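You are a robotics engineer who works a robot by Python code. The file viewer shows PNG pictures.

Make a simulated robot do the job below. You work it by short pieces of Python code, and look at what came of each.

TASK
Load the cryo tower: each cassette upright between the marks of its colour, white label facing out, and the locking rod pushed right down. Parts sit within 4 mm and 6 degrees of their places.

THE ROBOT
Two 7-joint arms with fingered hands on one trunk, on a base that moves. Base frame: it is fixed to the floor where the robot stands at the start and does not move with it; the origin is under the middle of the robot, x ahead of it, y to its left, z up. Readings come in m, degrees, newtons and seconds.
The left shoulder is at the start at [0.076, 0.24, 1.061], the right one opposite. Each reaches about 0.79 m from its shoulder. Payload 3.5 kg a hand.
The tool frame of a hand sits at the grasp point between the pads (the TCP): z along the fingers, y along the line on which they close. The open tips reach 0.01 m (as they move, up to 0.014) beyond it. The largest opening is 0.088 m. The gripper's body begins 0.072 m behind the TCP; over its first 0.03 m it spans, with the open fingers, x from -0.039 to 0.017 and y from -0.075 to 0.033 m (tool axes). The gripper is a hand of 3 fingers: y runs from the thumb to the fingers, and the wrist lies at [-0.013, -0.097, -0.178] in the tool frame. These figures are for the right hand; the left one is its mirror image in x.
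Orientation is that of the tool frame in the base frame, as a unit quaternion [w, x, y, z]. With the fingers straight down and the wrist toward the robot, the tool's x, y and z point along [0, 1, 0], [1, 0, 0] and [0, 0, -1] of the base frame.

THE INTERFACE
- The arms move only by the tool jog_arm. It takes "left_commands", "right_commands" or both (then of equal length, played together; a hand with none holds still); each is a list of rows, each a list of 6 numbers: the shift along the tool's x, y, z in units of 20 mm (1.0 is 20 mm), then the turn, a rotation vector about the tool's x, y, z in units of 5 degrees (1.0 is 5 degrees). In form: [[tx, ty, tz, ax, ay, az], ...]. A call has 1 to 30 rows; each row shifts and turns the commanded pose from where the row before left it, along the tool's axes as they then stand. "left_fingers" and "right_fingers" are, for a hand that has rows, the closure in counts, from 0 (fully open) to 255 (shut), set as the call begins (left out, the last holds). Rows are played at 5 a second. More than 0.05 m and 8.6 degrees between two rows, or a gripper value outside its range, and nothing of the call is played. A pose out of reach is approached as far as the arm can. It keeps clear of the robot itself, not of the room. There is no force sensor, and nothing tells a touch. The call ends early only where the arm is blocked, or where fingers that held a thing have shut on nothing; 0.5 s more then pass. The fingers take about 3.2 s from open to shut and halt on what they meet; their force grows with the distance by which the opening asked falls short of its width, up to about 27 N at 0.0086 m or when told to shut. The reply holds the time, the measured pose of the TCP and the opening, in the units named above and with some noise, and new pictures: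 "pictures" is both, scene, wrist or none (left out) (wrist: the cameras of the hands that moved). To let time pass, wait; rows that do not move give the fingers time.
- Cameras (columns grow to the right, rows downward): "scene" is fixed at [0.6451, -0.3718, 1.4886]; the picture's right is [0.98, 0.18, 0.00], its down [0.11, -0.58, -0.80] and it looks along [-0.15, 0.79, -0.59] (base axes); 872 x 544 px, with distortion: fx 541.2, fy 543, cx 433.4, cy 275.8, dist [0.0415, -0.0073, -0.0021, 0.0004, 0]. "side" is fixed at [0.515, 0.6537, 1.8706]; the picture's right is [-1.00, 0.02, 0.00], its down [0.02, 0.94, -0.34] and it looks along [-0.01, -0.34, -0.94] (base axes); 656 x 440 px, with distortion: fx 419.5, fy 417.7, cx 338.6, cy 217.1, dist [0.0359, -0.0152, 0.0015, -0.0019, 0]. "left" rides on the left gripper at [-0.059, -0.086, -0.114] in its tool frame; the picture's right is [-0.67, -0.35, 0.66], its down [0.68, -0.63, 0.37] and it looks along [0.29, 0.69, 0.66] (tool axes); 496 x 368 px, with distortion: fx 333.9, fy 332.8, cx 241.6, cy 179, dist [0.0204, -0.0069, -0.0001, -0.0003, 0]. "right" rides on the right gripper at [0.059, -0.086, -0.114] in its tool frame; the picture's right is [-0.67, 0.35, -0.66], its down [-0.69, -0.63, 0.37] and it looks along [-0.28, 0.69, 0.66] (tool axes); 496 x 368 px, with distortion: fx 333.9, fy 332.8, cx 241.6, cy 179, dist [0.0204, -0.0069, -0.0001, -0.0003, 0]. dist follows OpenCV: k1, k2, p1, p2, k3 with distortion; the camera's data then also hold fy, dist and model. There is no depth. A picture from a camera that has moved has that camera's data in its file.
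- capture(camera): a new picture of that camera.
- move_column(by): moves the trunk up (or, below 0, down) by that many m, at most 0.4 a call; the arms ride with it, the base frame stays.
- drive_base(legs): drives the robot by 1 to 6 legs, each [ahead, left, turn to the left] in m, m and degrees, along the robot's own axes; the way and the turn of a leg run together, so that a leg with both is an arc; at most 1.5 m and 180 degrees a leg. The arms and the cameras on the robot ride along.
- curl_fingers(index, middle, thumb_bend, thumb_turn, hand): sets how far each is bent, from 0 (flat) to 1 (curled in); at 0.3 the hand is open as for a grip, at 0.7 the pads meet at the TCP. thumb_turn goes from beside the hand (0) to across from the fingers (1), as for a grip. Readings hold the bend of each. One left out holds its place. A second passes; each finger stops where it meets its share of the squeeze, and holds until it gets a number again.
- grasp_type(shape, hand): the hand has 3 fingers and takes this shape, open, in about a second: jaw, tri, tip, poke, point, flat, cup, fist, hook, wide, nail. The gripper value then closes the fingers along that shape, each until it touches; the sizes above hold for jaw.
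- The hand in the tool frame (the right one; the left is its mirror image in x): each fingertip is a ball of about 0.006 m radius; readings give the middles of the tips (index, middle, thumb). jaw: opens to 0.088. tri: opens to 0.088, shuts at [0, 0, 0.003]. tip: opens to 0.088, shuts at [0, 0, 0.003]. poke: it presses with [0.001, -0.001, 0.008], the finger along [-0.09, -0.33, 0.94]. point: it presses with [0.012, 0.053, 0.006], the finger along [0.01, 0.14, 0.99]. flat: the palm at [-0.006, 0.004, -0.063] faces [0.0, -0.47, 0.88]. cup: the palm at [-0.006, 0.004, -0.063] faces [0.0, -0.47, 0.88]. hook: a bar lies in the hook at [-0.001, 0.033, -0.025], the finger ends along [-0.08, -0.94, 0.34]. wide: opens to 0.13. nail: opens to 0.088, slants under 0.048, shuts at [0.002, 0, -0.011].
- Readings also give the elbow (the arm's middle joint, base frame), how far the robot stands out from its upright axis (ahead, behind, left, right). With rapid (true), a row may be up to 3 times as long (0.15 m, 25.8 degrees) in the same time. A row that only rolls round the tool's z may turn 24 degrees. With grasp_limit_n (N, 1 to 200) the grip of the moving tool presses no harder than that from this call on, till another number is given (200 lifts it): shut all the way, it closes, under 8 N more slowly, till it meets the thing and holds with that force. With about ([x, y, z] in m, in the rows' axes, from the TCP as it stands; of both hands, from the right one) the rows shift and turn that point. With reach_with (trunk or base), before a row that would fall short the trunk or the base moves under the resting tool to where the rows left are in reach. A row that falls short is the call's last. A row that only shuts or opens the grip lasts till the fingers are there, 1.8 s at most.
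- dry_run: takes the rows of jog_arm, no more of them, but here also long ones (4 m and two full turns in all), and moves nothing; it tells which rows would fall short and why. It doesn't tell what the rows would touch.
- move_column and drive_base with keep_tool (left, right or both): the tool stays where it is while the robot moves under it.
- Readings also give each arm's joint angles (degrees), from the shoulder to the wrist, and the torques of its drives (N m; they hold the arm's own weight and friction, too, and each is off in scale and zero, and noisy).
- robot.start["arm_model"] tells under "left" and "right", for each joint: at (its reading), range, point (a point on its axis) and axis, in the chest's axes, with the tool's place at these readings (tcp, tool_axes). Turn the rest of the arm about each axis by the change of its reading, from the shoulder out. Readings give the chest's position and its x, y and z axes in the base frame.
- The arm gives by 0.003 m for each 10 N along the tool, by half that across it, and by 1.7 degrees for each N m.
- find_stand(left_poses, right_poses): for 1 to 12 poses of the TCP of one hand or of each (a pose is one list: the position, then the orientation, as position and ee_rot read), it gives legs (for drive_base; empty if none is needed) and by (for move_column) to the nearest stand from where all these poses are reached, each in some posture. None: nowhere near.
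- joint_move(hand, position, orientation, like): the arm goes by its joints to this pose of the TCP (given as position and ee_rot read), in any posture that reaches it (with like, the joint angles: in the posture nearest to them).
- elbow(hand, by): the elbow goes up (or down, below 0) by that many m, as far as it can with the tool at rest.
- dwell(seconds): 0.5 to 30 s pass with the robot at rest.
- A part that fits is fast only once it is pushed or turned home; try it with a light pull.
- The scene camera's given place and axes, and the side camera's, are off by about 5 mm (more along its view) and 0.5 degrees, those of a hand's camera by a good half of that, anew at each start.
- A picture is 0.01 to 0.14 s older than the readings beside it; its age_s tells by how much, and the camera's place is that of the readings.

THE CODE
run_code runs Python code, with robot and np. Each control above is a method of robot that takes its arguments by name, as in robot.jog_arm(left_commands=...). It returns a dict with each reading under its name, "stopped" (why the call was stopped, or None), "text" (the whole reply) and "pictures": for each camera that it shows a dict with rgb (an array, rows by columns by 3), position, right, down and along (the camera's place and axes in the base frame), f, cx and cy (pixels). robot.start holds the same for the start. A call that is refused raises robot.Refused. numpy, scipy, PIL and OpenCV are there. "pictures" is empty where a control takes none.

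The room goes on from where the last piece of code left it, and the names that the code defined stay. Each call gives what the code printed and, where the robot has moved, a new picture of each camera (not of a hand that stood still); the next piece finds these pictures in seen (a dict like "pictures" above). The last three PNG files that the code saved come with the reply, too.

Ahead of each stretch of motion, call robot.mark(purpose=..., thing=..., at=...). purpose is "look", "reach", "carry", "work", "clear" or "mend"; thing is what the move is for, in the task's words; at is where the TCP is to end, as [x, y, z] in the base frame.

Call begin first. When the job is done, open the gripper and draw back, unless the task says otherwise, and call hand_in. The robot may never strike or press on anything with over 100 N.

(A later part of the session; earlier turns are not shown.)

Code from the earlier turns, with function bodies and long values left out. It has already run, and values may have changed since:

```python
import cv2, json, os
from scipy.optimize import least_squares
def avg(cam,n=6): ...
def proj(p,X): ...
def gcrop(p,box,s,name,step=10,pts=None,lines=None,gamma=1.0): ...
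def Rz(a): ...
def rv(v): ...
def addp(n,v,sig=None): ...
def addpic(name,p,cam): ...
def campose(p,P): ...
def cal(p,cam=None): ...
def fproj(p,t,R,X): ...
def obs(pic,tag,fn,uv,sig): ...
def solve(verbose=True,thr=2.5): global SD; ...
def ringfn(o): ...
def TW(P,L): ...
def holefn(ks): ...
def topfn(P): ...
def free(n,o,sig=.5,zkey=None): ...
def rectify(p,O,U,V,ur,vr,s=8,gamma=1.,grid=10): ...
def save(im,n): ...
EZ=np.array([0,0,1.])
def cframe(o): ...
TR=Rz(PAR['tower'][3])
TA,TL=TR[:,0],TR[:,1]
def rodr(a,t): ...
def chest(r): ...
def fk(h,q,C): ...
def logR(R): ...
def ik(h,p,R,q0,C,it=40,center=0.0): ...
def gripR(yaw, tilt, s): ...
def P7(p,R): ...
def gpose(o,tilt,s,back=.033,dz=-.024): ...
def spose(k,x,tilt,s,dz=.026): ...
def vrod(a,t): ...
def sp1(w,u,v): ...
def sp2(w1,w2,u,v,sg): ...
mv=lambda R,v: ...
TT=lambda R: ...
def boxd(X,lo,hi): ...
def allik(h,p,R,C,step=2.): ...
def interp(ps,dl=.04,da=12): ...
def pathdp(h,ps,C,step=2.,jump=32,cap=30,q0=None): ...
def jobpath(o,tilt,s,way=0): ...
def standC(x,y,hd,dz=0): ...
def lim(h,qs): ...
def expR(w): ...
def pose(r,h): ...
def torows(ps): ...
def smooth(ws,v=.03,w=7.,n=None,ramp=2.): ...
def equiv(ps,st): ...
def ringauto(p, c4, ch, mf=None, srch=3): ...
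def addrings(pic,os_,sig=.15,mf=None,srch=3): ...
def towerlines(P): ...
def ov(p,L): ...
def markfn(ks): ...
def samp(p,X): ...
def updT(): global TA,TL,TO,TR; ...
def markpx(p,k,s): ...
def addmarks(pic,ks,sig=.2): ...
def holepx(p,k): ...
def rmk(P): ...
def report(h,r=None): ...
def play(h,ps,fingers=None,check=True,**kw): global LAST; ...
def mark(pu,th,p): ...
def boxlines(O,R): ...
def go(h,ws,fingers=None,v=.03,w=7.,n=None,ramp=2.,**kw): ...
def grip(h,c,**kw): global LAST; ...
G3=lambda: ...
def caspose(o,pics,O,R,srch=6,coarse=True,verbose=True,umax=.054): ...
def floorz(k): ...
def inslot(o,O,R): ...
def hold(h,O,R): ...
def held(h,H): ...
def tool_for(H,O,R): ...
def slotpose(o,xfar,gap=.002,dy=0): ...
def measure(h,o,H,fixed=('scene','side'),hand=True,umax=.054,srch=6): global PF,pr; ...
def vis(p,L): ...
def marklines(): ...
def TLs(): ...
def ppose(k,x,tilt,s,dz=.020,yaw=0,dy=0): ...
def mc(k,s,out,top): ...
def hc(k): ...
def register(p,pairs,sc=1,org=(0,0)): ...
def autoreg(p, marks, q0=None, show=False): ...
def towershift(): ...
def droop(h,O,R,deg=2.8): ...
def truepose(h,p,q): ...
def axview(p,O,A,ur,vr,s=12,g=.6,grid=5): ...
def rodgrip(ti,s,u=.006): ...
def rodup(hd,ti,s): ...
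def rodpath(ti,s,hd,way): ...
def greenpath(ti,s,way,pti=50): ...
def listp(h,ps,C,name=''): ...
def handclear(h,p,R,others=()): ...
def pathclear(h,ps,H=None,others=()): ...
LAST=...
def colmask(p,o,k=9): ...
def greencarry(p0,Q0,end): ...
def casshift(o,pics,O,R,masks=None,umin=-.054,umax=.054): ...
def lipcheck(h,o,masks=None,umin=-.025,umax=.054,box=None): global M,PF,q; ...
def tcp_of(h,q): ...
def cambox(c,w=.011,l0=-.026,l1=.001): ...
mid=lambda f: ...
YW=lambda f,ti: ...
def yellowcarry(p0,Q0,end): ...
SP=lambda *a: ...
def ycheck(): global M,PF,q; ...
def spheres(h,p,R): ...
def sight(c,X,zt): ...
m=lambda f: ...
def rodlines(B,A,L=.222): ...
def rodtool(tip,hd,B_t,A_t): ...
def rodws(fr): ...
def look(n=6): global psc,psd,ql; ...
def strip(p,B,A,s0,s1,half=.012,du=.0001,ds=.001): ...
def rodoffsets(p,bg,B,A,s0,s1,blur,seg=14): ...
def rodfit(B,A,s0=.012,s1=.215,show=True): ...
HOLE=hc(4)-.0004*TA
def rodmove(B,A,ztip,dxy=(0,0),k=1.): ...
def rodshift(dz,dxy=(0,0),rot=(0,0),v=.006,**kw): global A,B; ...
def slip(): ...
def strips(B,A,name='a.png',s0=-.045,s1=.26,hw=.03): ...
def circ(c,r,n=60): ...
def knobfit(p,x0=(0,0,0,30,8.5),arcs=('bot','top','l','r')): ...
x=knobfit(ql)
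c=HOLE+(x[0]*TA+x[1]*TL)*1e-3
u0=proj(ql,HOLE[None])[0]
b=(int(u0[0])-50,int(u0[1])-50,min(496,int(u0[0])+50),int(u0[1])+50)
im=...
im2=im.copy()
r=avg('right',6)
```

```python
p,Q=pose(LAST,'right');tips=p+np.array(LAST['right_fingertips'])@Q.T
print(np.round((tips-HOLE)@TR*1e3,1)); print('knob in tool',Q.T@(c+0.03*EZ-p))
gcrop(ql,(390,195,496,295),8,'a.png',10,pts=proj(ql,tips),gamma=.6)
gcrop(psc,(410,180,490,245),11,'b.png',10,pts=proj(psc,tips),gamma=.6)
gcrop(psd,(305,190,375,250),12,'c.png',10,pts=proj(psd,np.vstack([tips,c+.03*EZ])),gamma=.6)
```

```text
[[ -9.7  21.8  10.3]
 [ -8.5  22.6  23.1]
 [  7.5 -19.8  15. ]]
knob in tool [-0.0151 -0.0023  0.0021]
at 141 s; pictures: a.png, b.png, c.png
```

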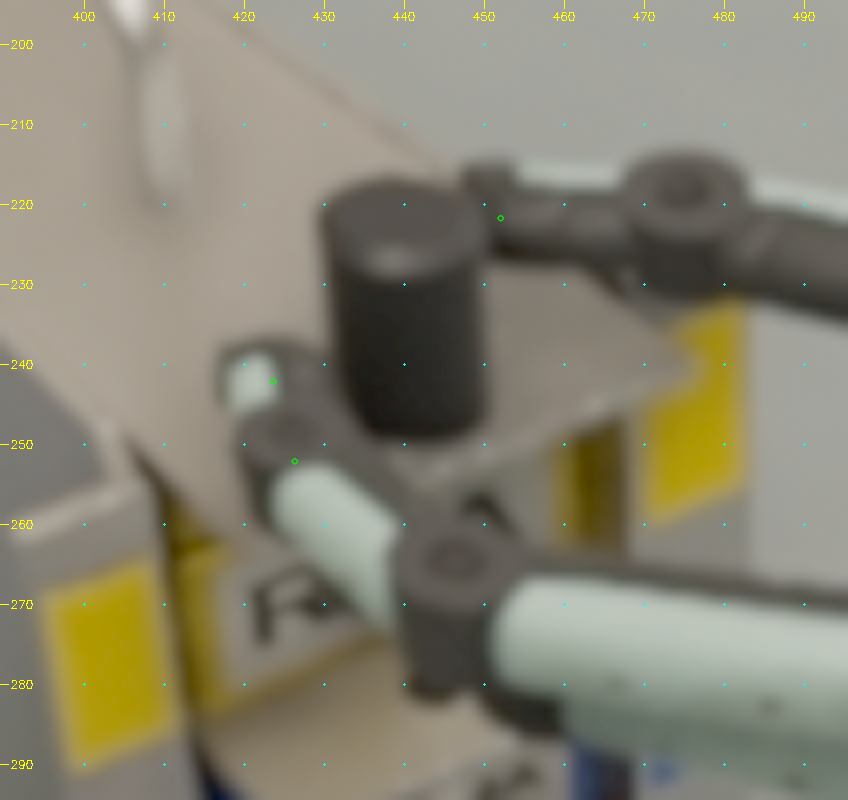

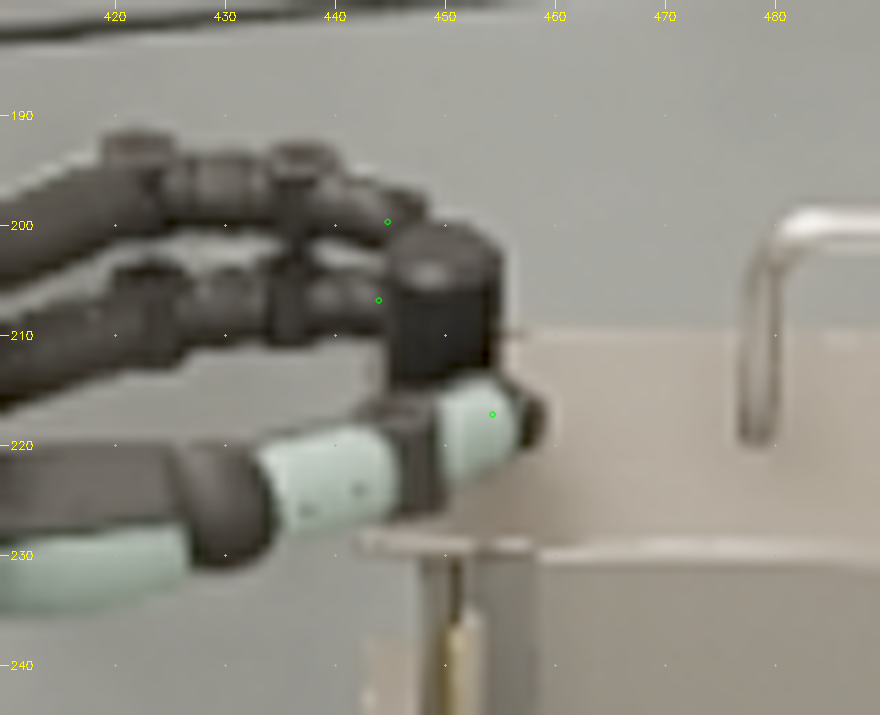

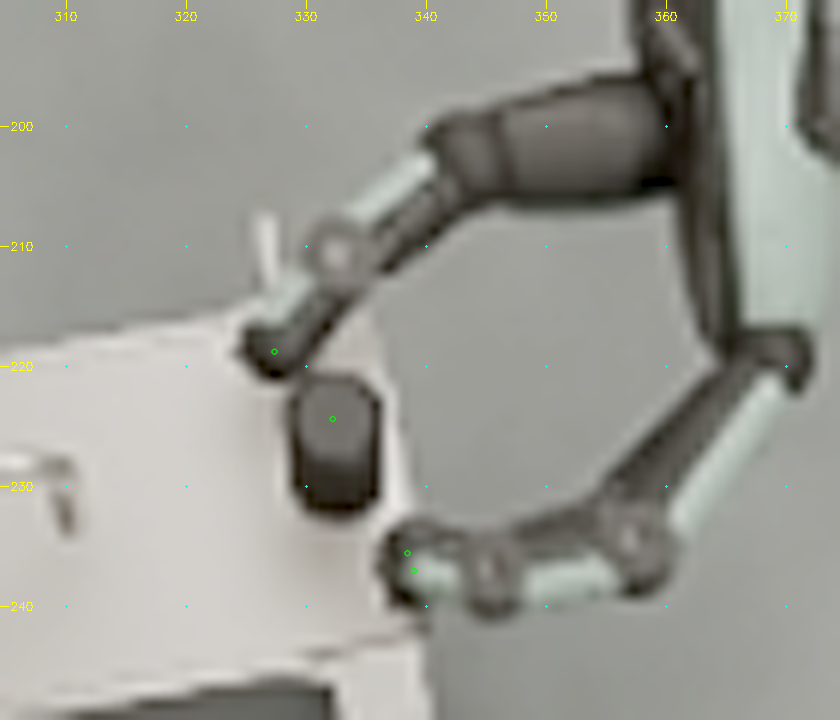

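```python
p,Q=pose(LAST,'right');sh=0.0099*TA-0.0226*TL
ws=[(p+0.08*sh+0.024*EZ,Q),(p+0.45*sh+0.035*EZ,Q),(p+0.97*sh+0.031*EZ,Q),(p+sh+0.0232*EZ,Q)]
ps=smooth([(p,Q)]+ws,v=[.012,.01,.009,.003])
for a,_ in ps: print(np.round((a-p+tips[0]-HOLE)@TR*1e3,1))
tq0=LAST['right_joint torques'];ft0=LAST['right_fingertips']
mark('work','locking rod',ws[-1][0])
play('right',ps)
print(ft0,LAST['right_fingertips'])
look();towershift()
p2,Q2=pose(LAST,'right');tips2=p2+np.array(LAST['right_fingertips'])@Q2.T;print(np.round((tips2-HOLE)@TR*1e3,1))
gcrop(ql,(390,175,496,275),8,'a.png',10,pts=proj(ql,tips2),gamma=.6)
r=avg('right',6);save(cv2.resize((255*(r['rgb'][130:310,130:310]/255)**.5).astype(np.uint8),None,fx=5,fy=5,interpolation=cv2.INTER_CUBIC),'b.png')
x2=knobfit(ql,arcs=('bot','l','r'))
```

```text
[-9.7 21.8 10.3]
[-9.7 21.8 14.7]
[-9.5 21.3 24.4]
[-9.  20.1 34. ]
[-7.1 15.7 42.7]
[-4.1  8.9 44.9]
[-0.5  0.7 42.1]
[-0.  -0.4 39.4]
[ 0.1 -0.7 36.8]
[ 0.2 -0.7 34.4]
[ 0.2 -0.8 33.5]
right t 143.7 stopped None pos [0.5333 0.3578 1.0824] err mm [-1.7  2.   1.4] deg [0.32 0.09 0.15] w 0.0341 q [102.4, 58.0, -79.7, 91.7, 6.4, 25.1, -10.3] tq [10.39, 2.82, 3.61, -0.49, -0.06, -0.11, 0.1] chest [-0.046, 0.4239, 1.0671]
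[[0.0043, 0.0227, 0.0025], [-0.0086, 0.0227, 0.0033], [0.0002, -0.0224, 0.0023]] [[0.0039, 0.022, 0.0036], [-0.0086, 0.0227, 0.0033], [0.0002, -0.0224, 0.0023]]
cam shift (tower axes) [ 1.961  -2.5667 -3.1584] deg [-0.0672 -0.1178  0.0588] n 150 med px 0.14977112852076535 0.3058542653007592
tower shift px [('scene', 0.976, array([-0.15, -0.  ], dtype=float32)), ('side', 0.996, array([-0.05,  0.09], dtype=float32))]
[[  0.    1.2  35.3]
 [ -0.    2.1  47.8]
 [ 16.  -40.2  39.5]]
[ 0.21 -0.71 -0.14 29.94  8.34] res 0.11
at 144 s; pictures: scene, right, side, a.png, b.png
```

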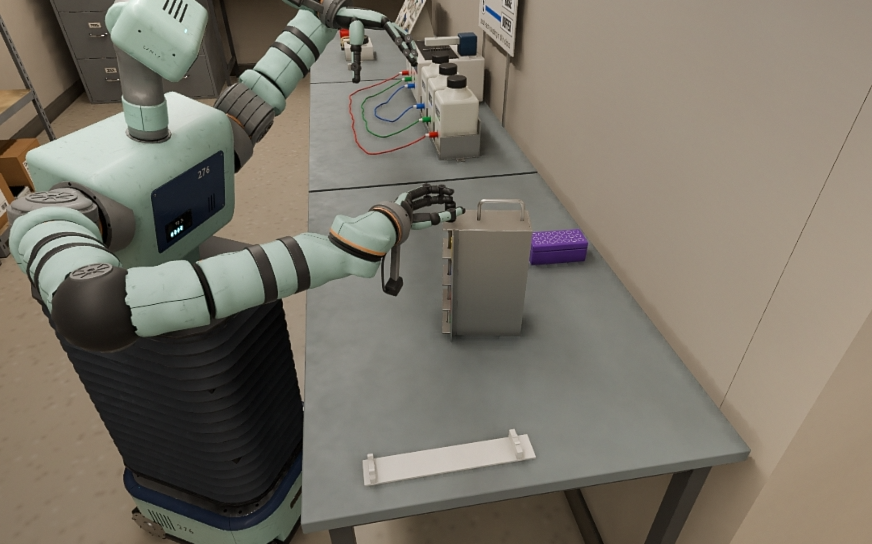

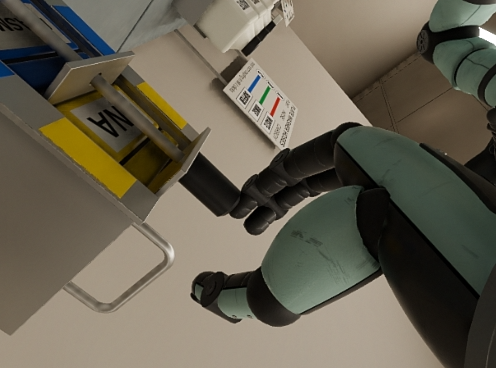

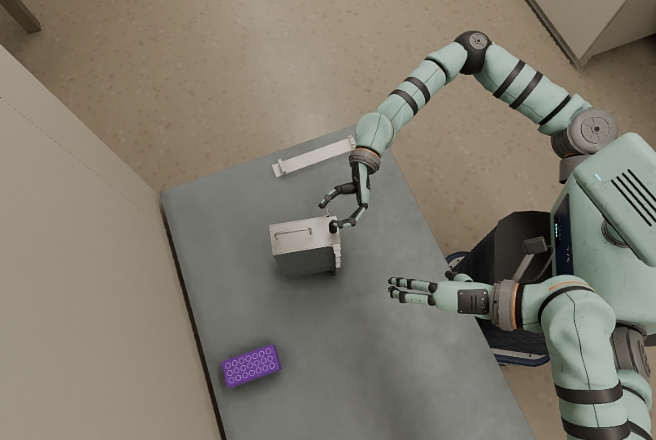

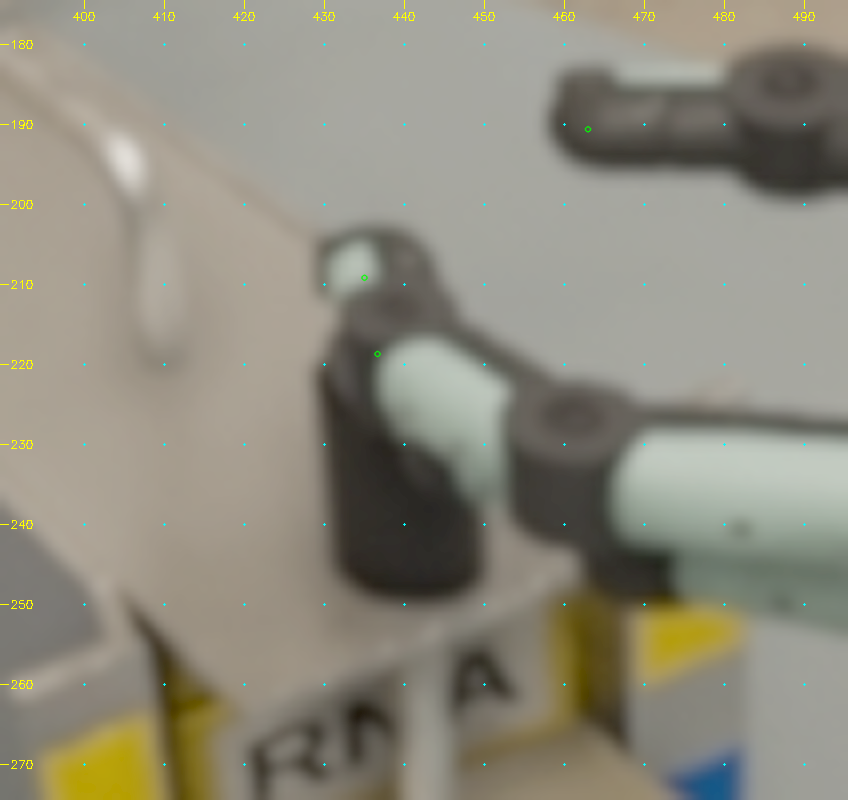

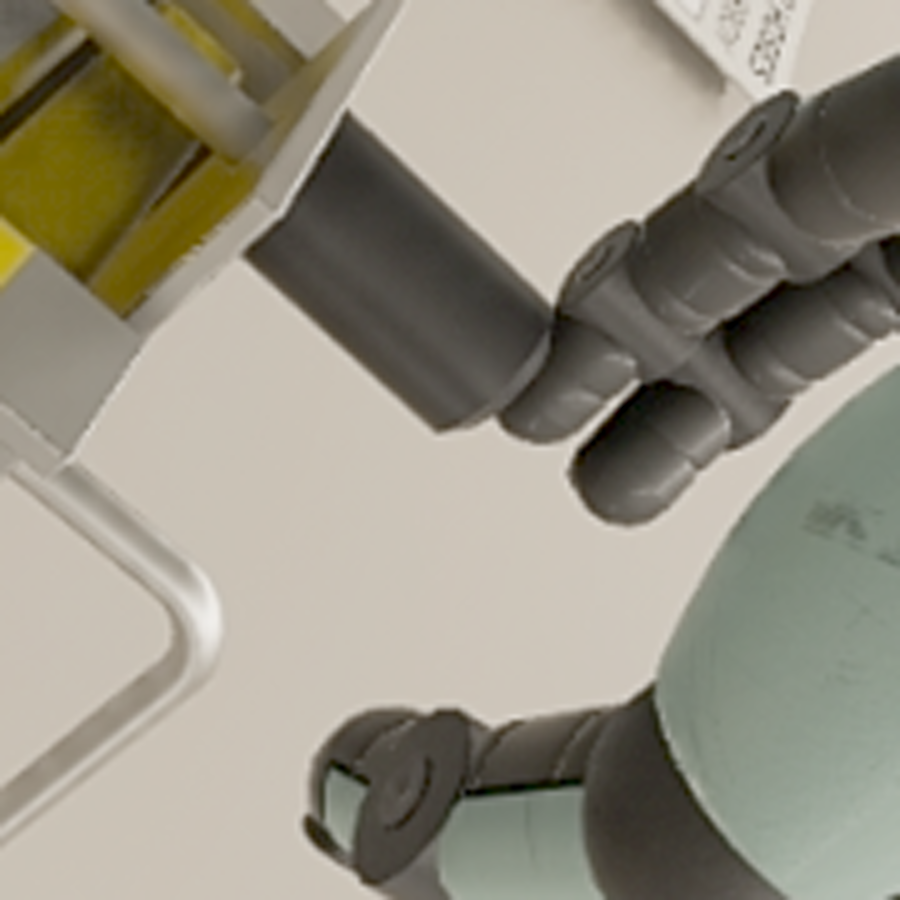

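```python
p,Q=pose(LAST,'right');zb=Q[:,2].copy();zb[2]=0;zb/=np.linalg.norm(zb);yb=np.cross(EZ,zb)
pe=p-0.135*zb-0.05*yb+0.04*EZ
ps=smooth([(p,Q),(p+0.016*EZ-0.003*zb,Q),(pe,Q)],v=[.012,.025])
print(pe,robot.dry_run(right_commands=torows(ps))['text'])
mark('clear','locking rod',pe)
go('right',[(p+0.014*EZ-0.002*zb,Q)],v=.012,n=2)
go('right',[(pe,Q)],fingers=0,v=.02)
print(LAST['right_width'],LAST['right_position'])
look();towershift()
x3=knobfit(ql)
strips(HOLE,-EZ,s0=-.05,s1=.24,hw=.045)
r=avg('right',6);save(cv2.resize((255*(r['rgb']/255)**.6).astype(np.uint8),None,fx=2.5,fy=2.5,interpolation=cv2.INTER_CUBIC),'b.png')
save(cv2.resize((255*(ql['rgb']/255)**.7).astype(np.uint8),None,fx=2.5,fy=2.5,interpolation=cv2.INTER_CUBIC),'c.png')
```

```text
[0.4438 0.245  1.1224] every row is in reach
right fingertips at the last pose, as now bent (base frame): [[0.435, 0.265, 1.117], [0.435, 0.267, 1.13], [0.457, 0.226, 1.122]]
right t 144.5 stopped None pos [0.5307 0.3562 1.0945] err mm [-0.9 -0.6 -1.9] deg [-0.36  0.07 -0.15] w 0.0343 q [104.4, 59.1, -80.5, 92.5, 6.4, 25.0, -8.6] tq [13.58, 3.59, 6.53, -1.0, 0.23, 0.15, 0.03] chest [-0.0438, 0.4223, 1.0666]
right t 146.9 stopped None pos [0.4445 0.2476 1.1221] err mm [ 0.7  2.6 -0.3] deg [ 0.26 -0.01  0.25] w 0.0878 q [103.1, 85.2, -79.9, 110.0, 6.4, 35.1, -9.9] tq [10.66, 3.19, 6.14, -1.41, 0.27, 0.17, 0.08] chest [-0.0447, 0.4231, 1.0654]
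0.0878 [0.4445, 0.2476, 1.1221]
cam shift (tower axes) [ 2.3853 -2.5327 -5.5993] deg [ 0.0122 -0.204   0.0344] n 167 med px 0.1267147735120911 0.2809601240235191
tower shift px [('scene', 0.99, array([-0.06,  0.03], dtype=float32)), ('side', 0.999, array([-0.01, -0.  ], dtype=float32))]
[ 0.21 -0.97 -0.49 29.5   8.4 ] res 0.06
at 147 s; pictures: scene, right, side, a.png, b.png, c.png
```

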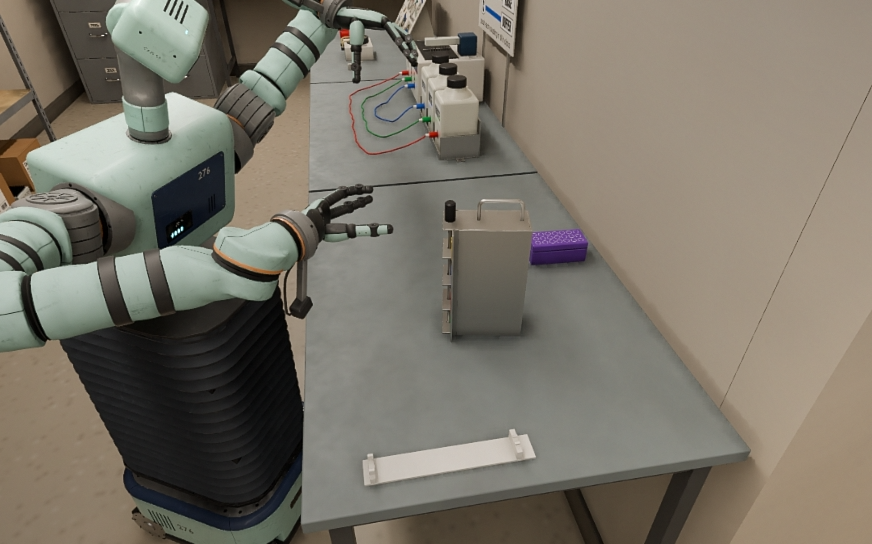

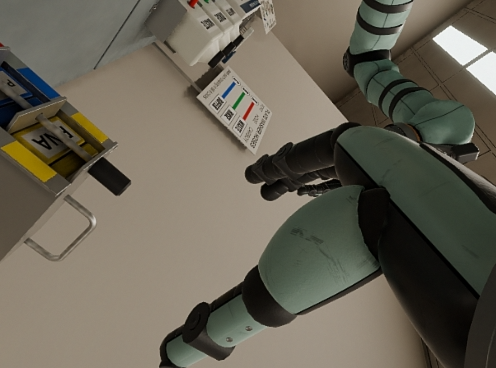

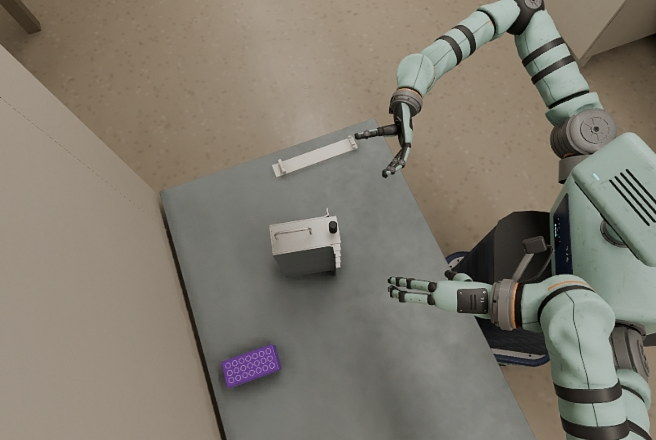

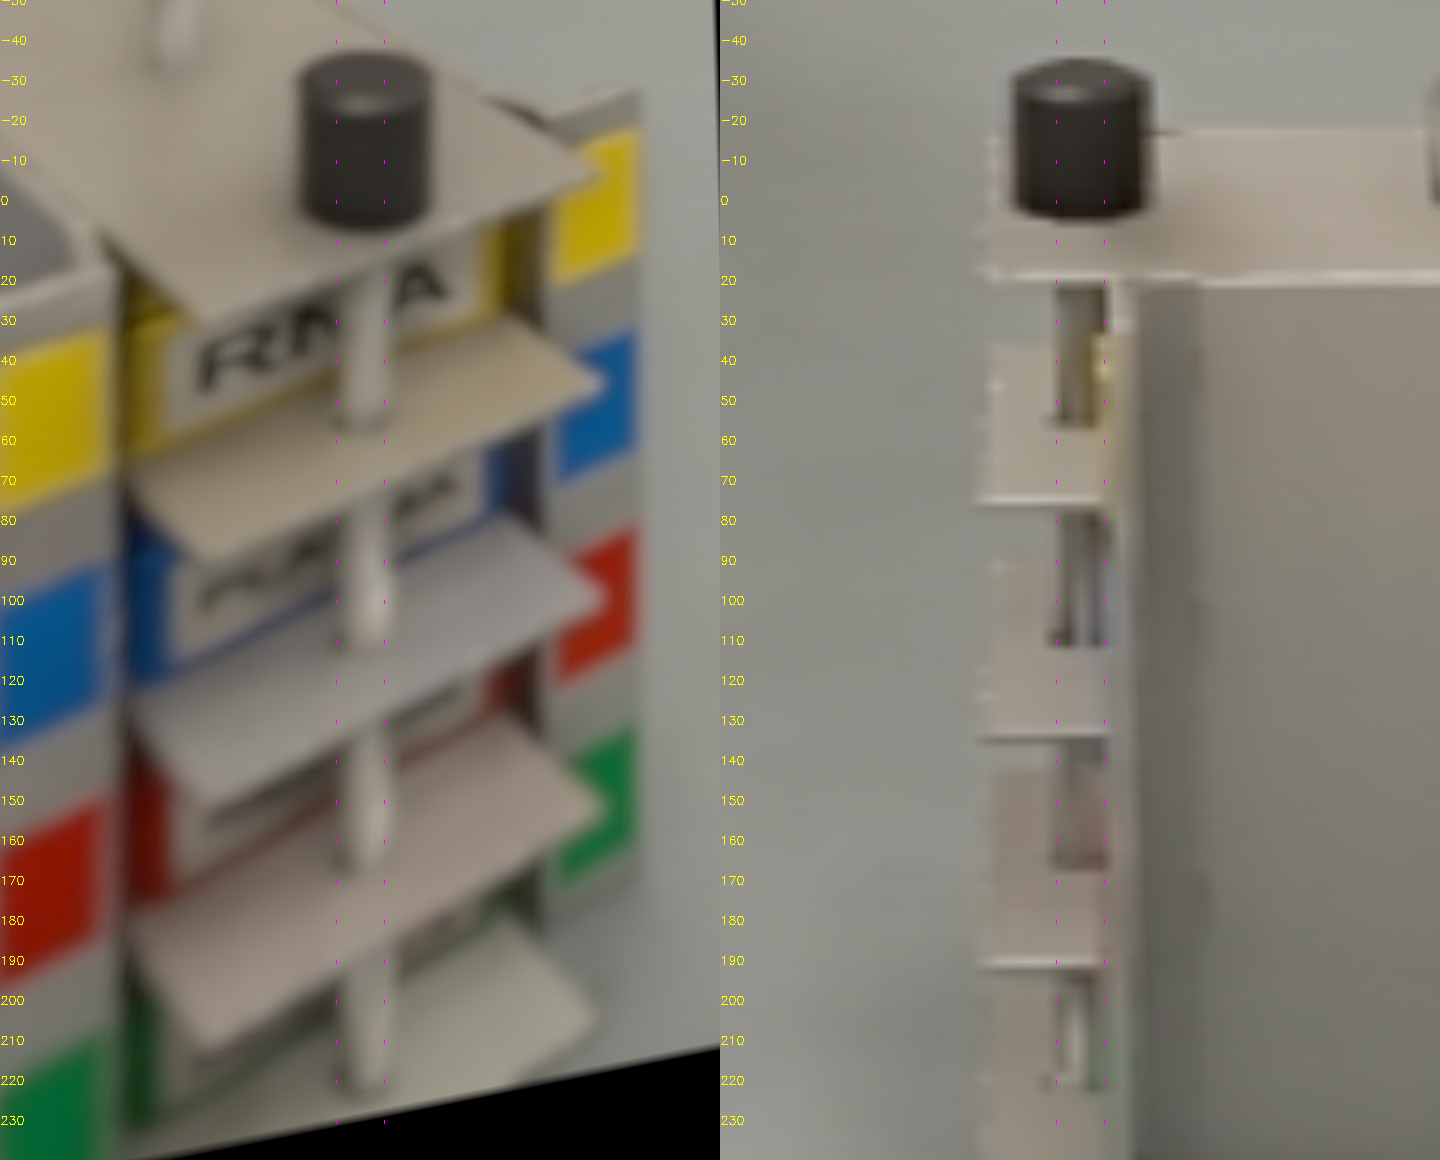

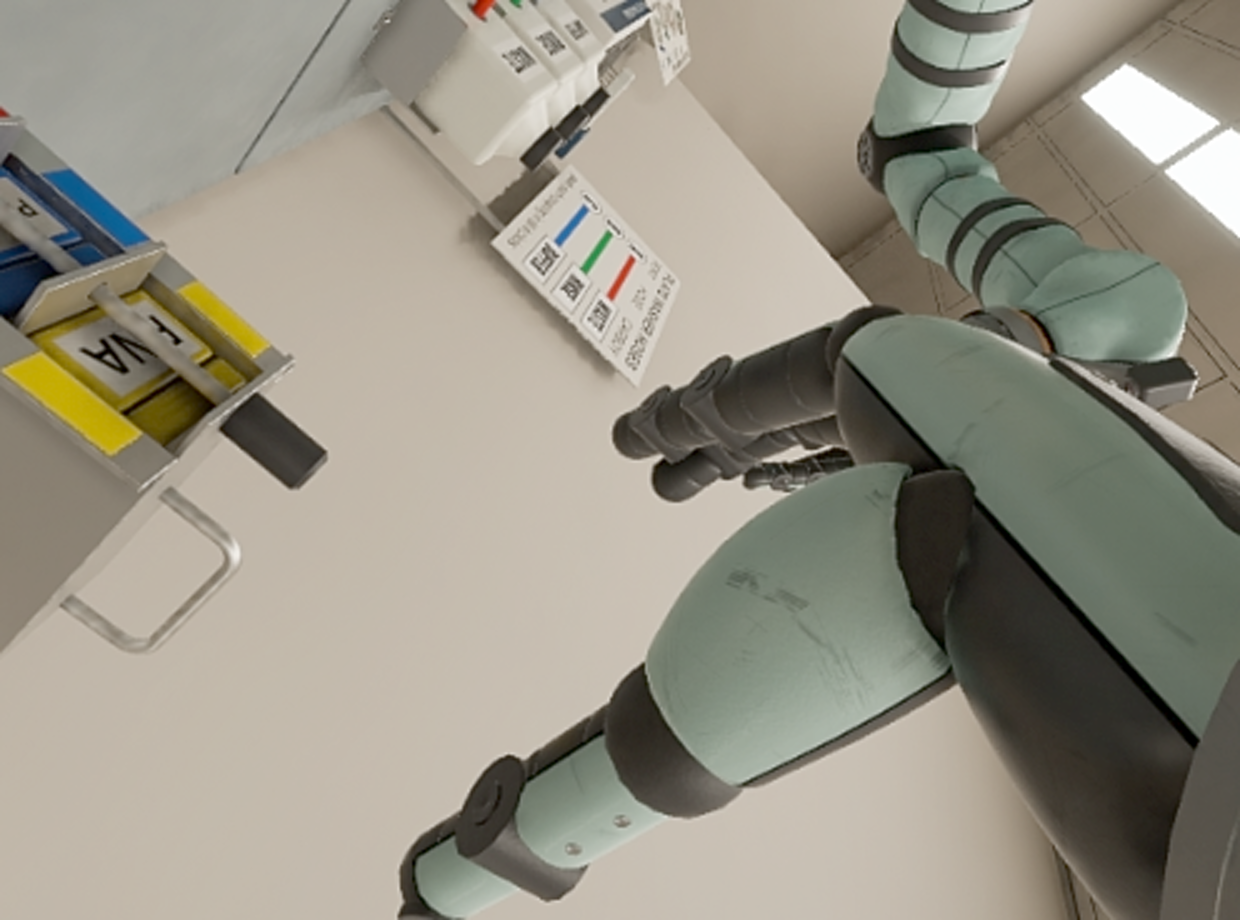

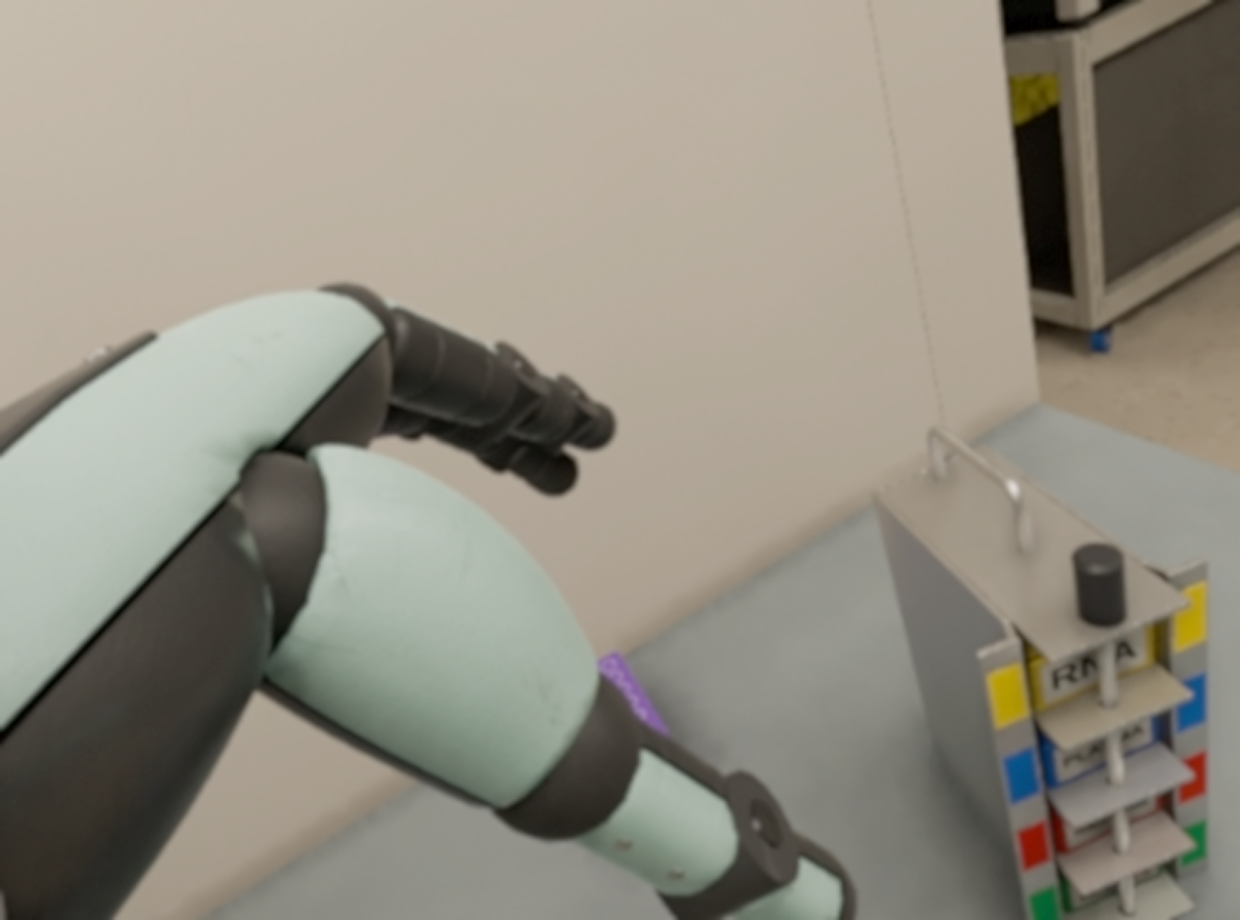

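Request:
hand_in()

```text
Handed in.
```

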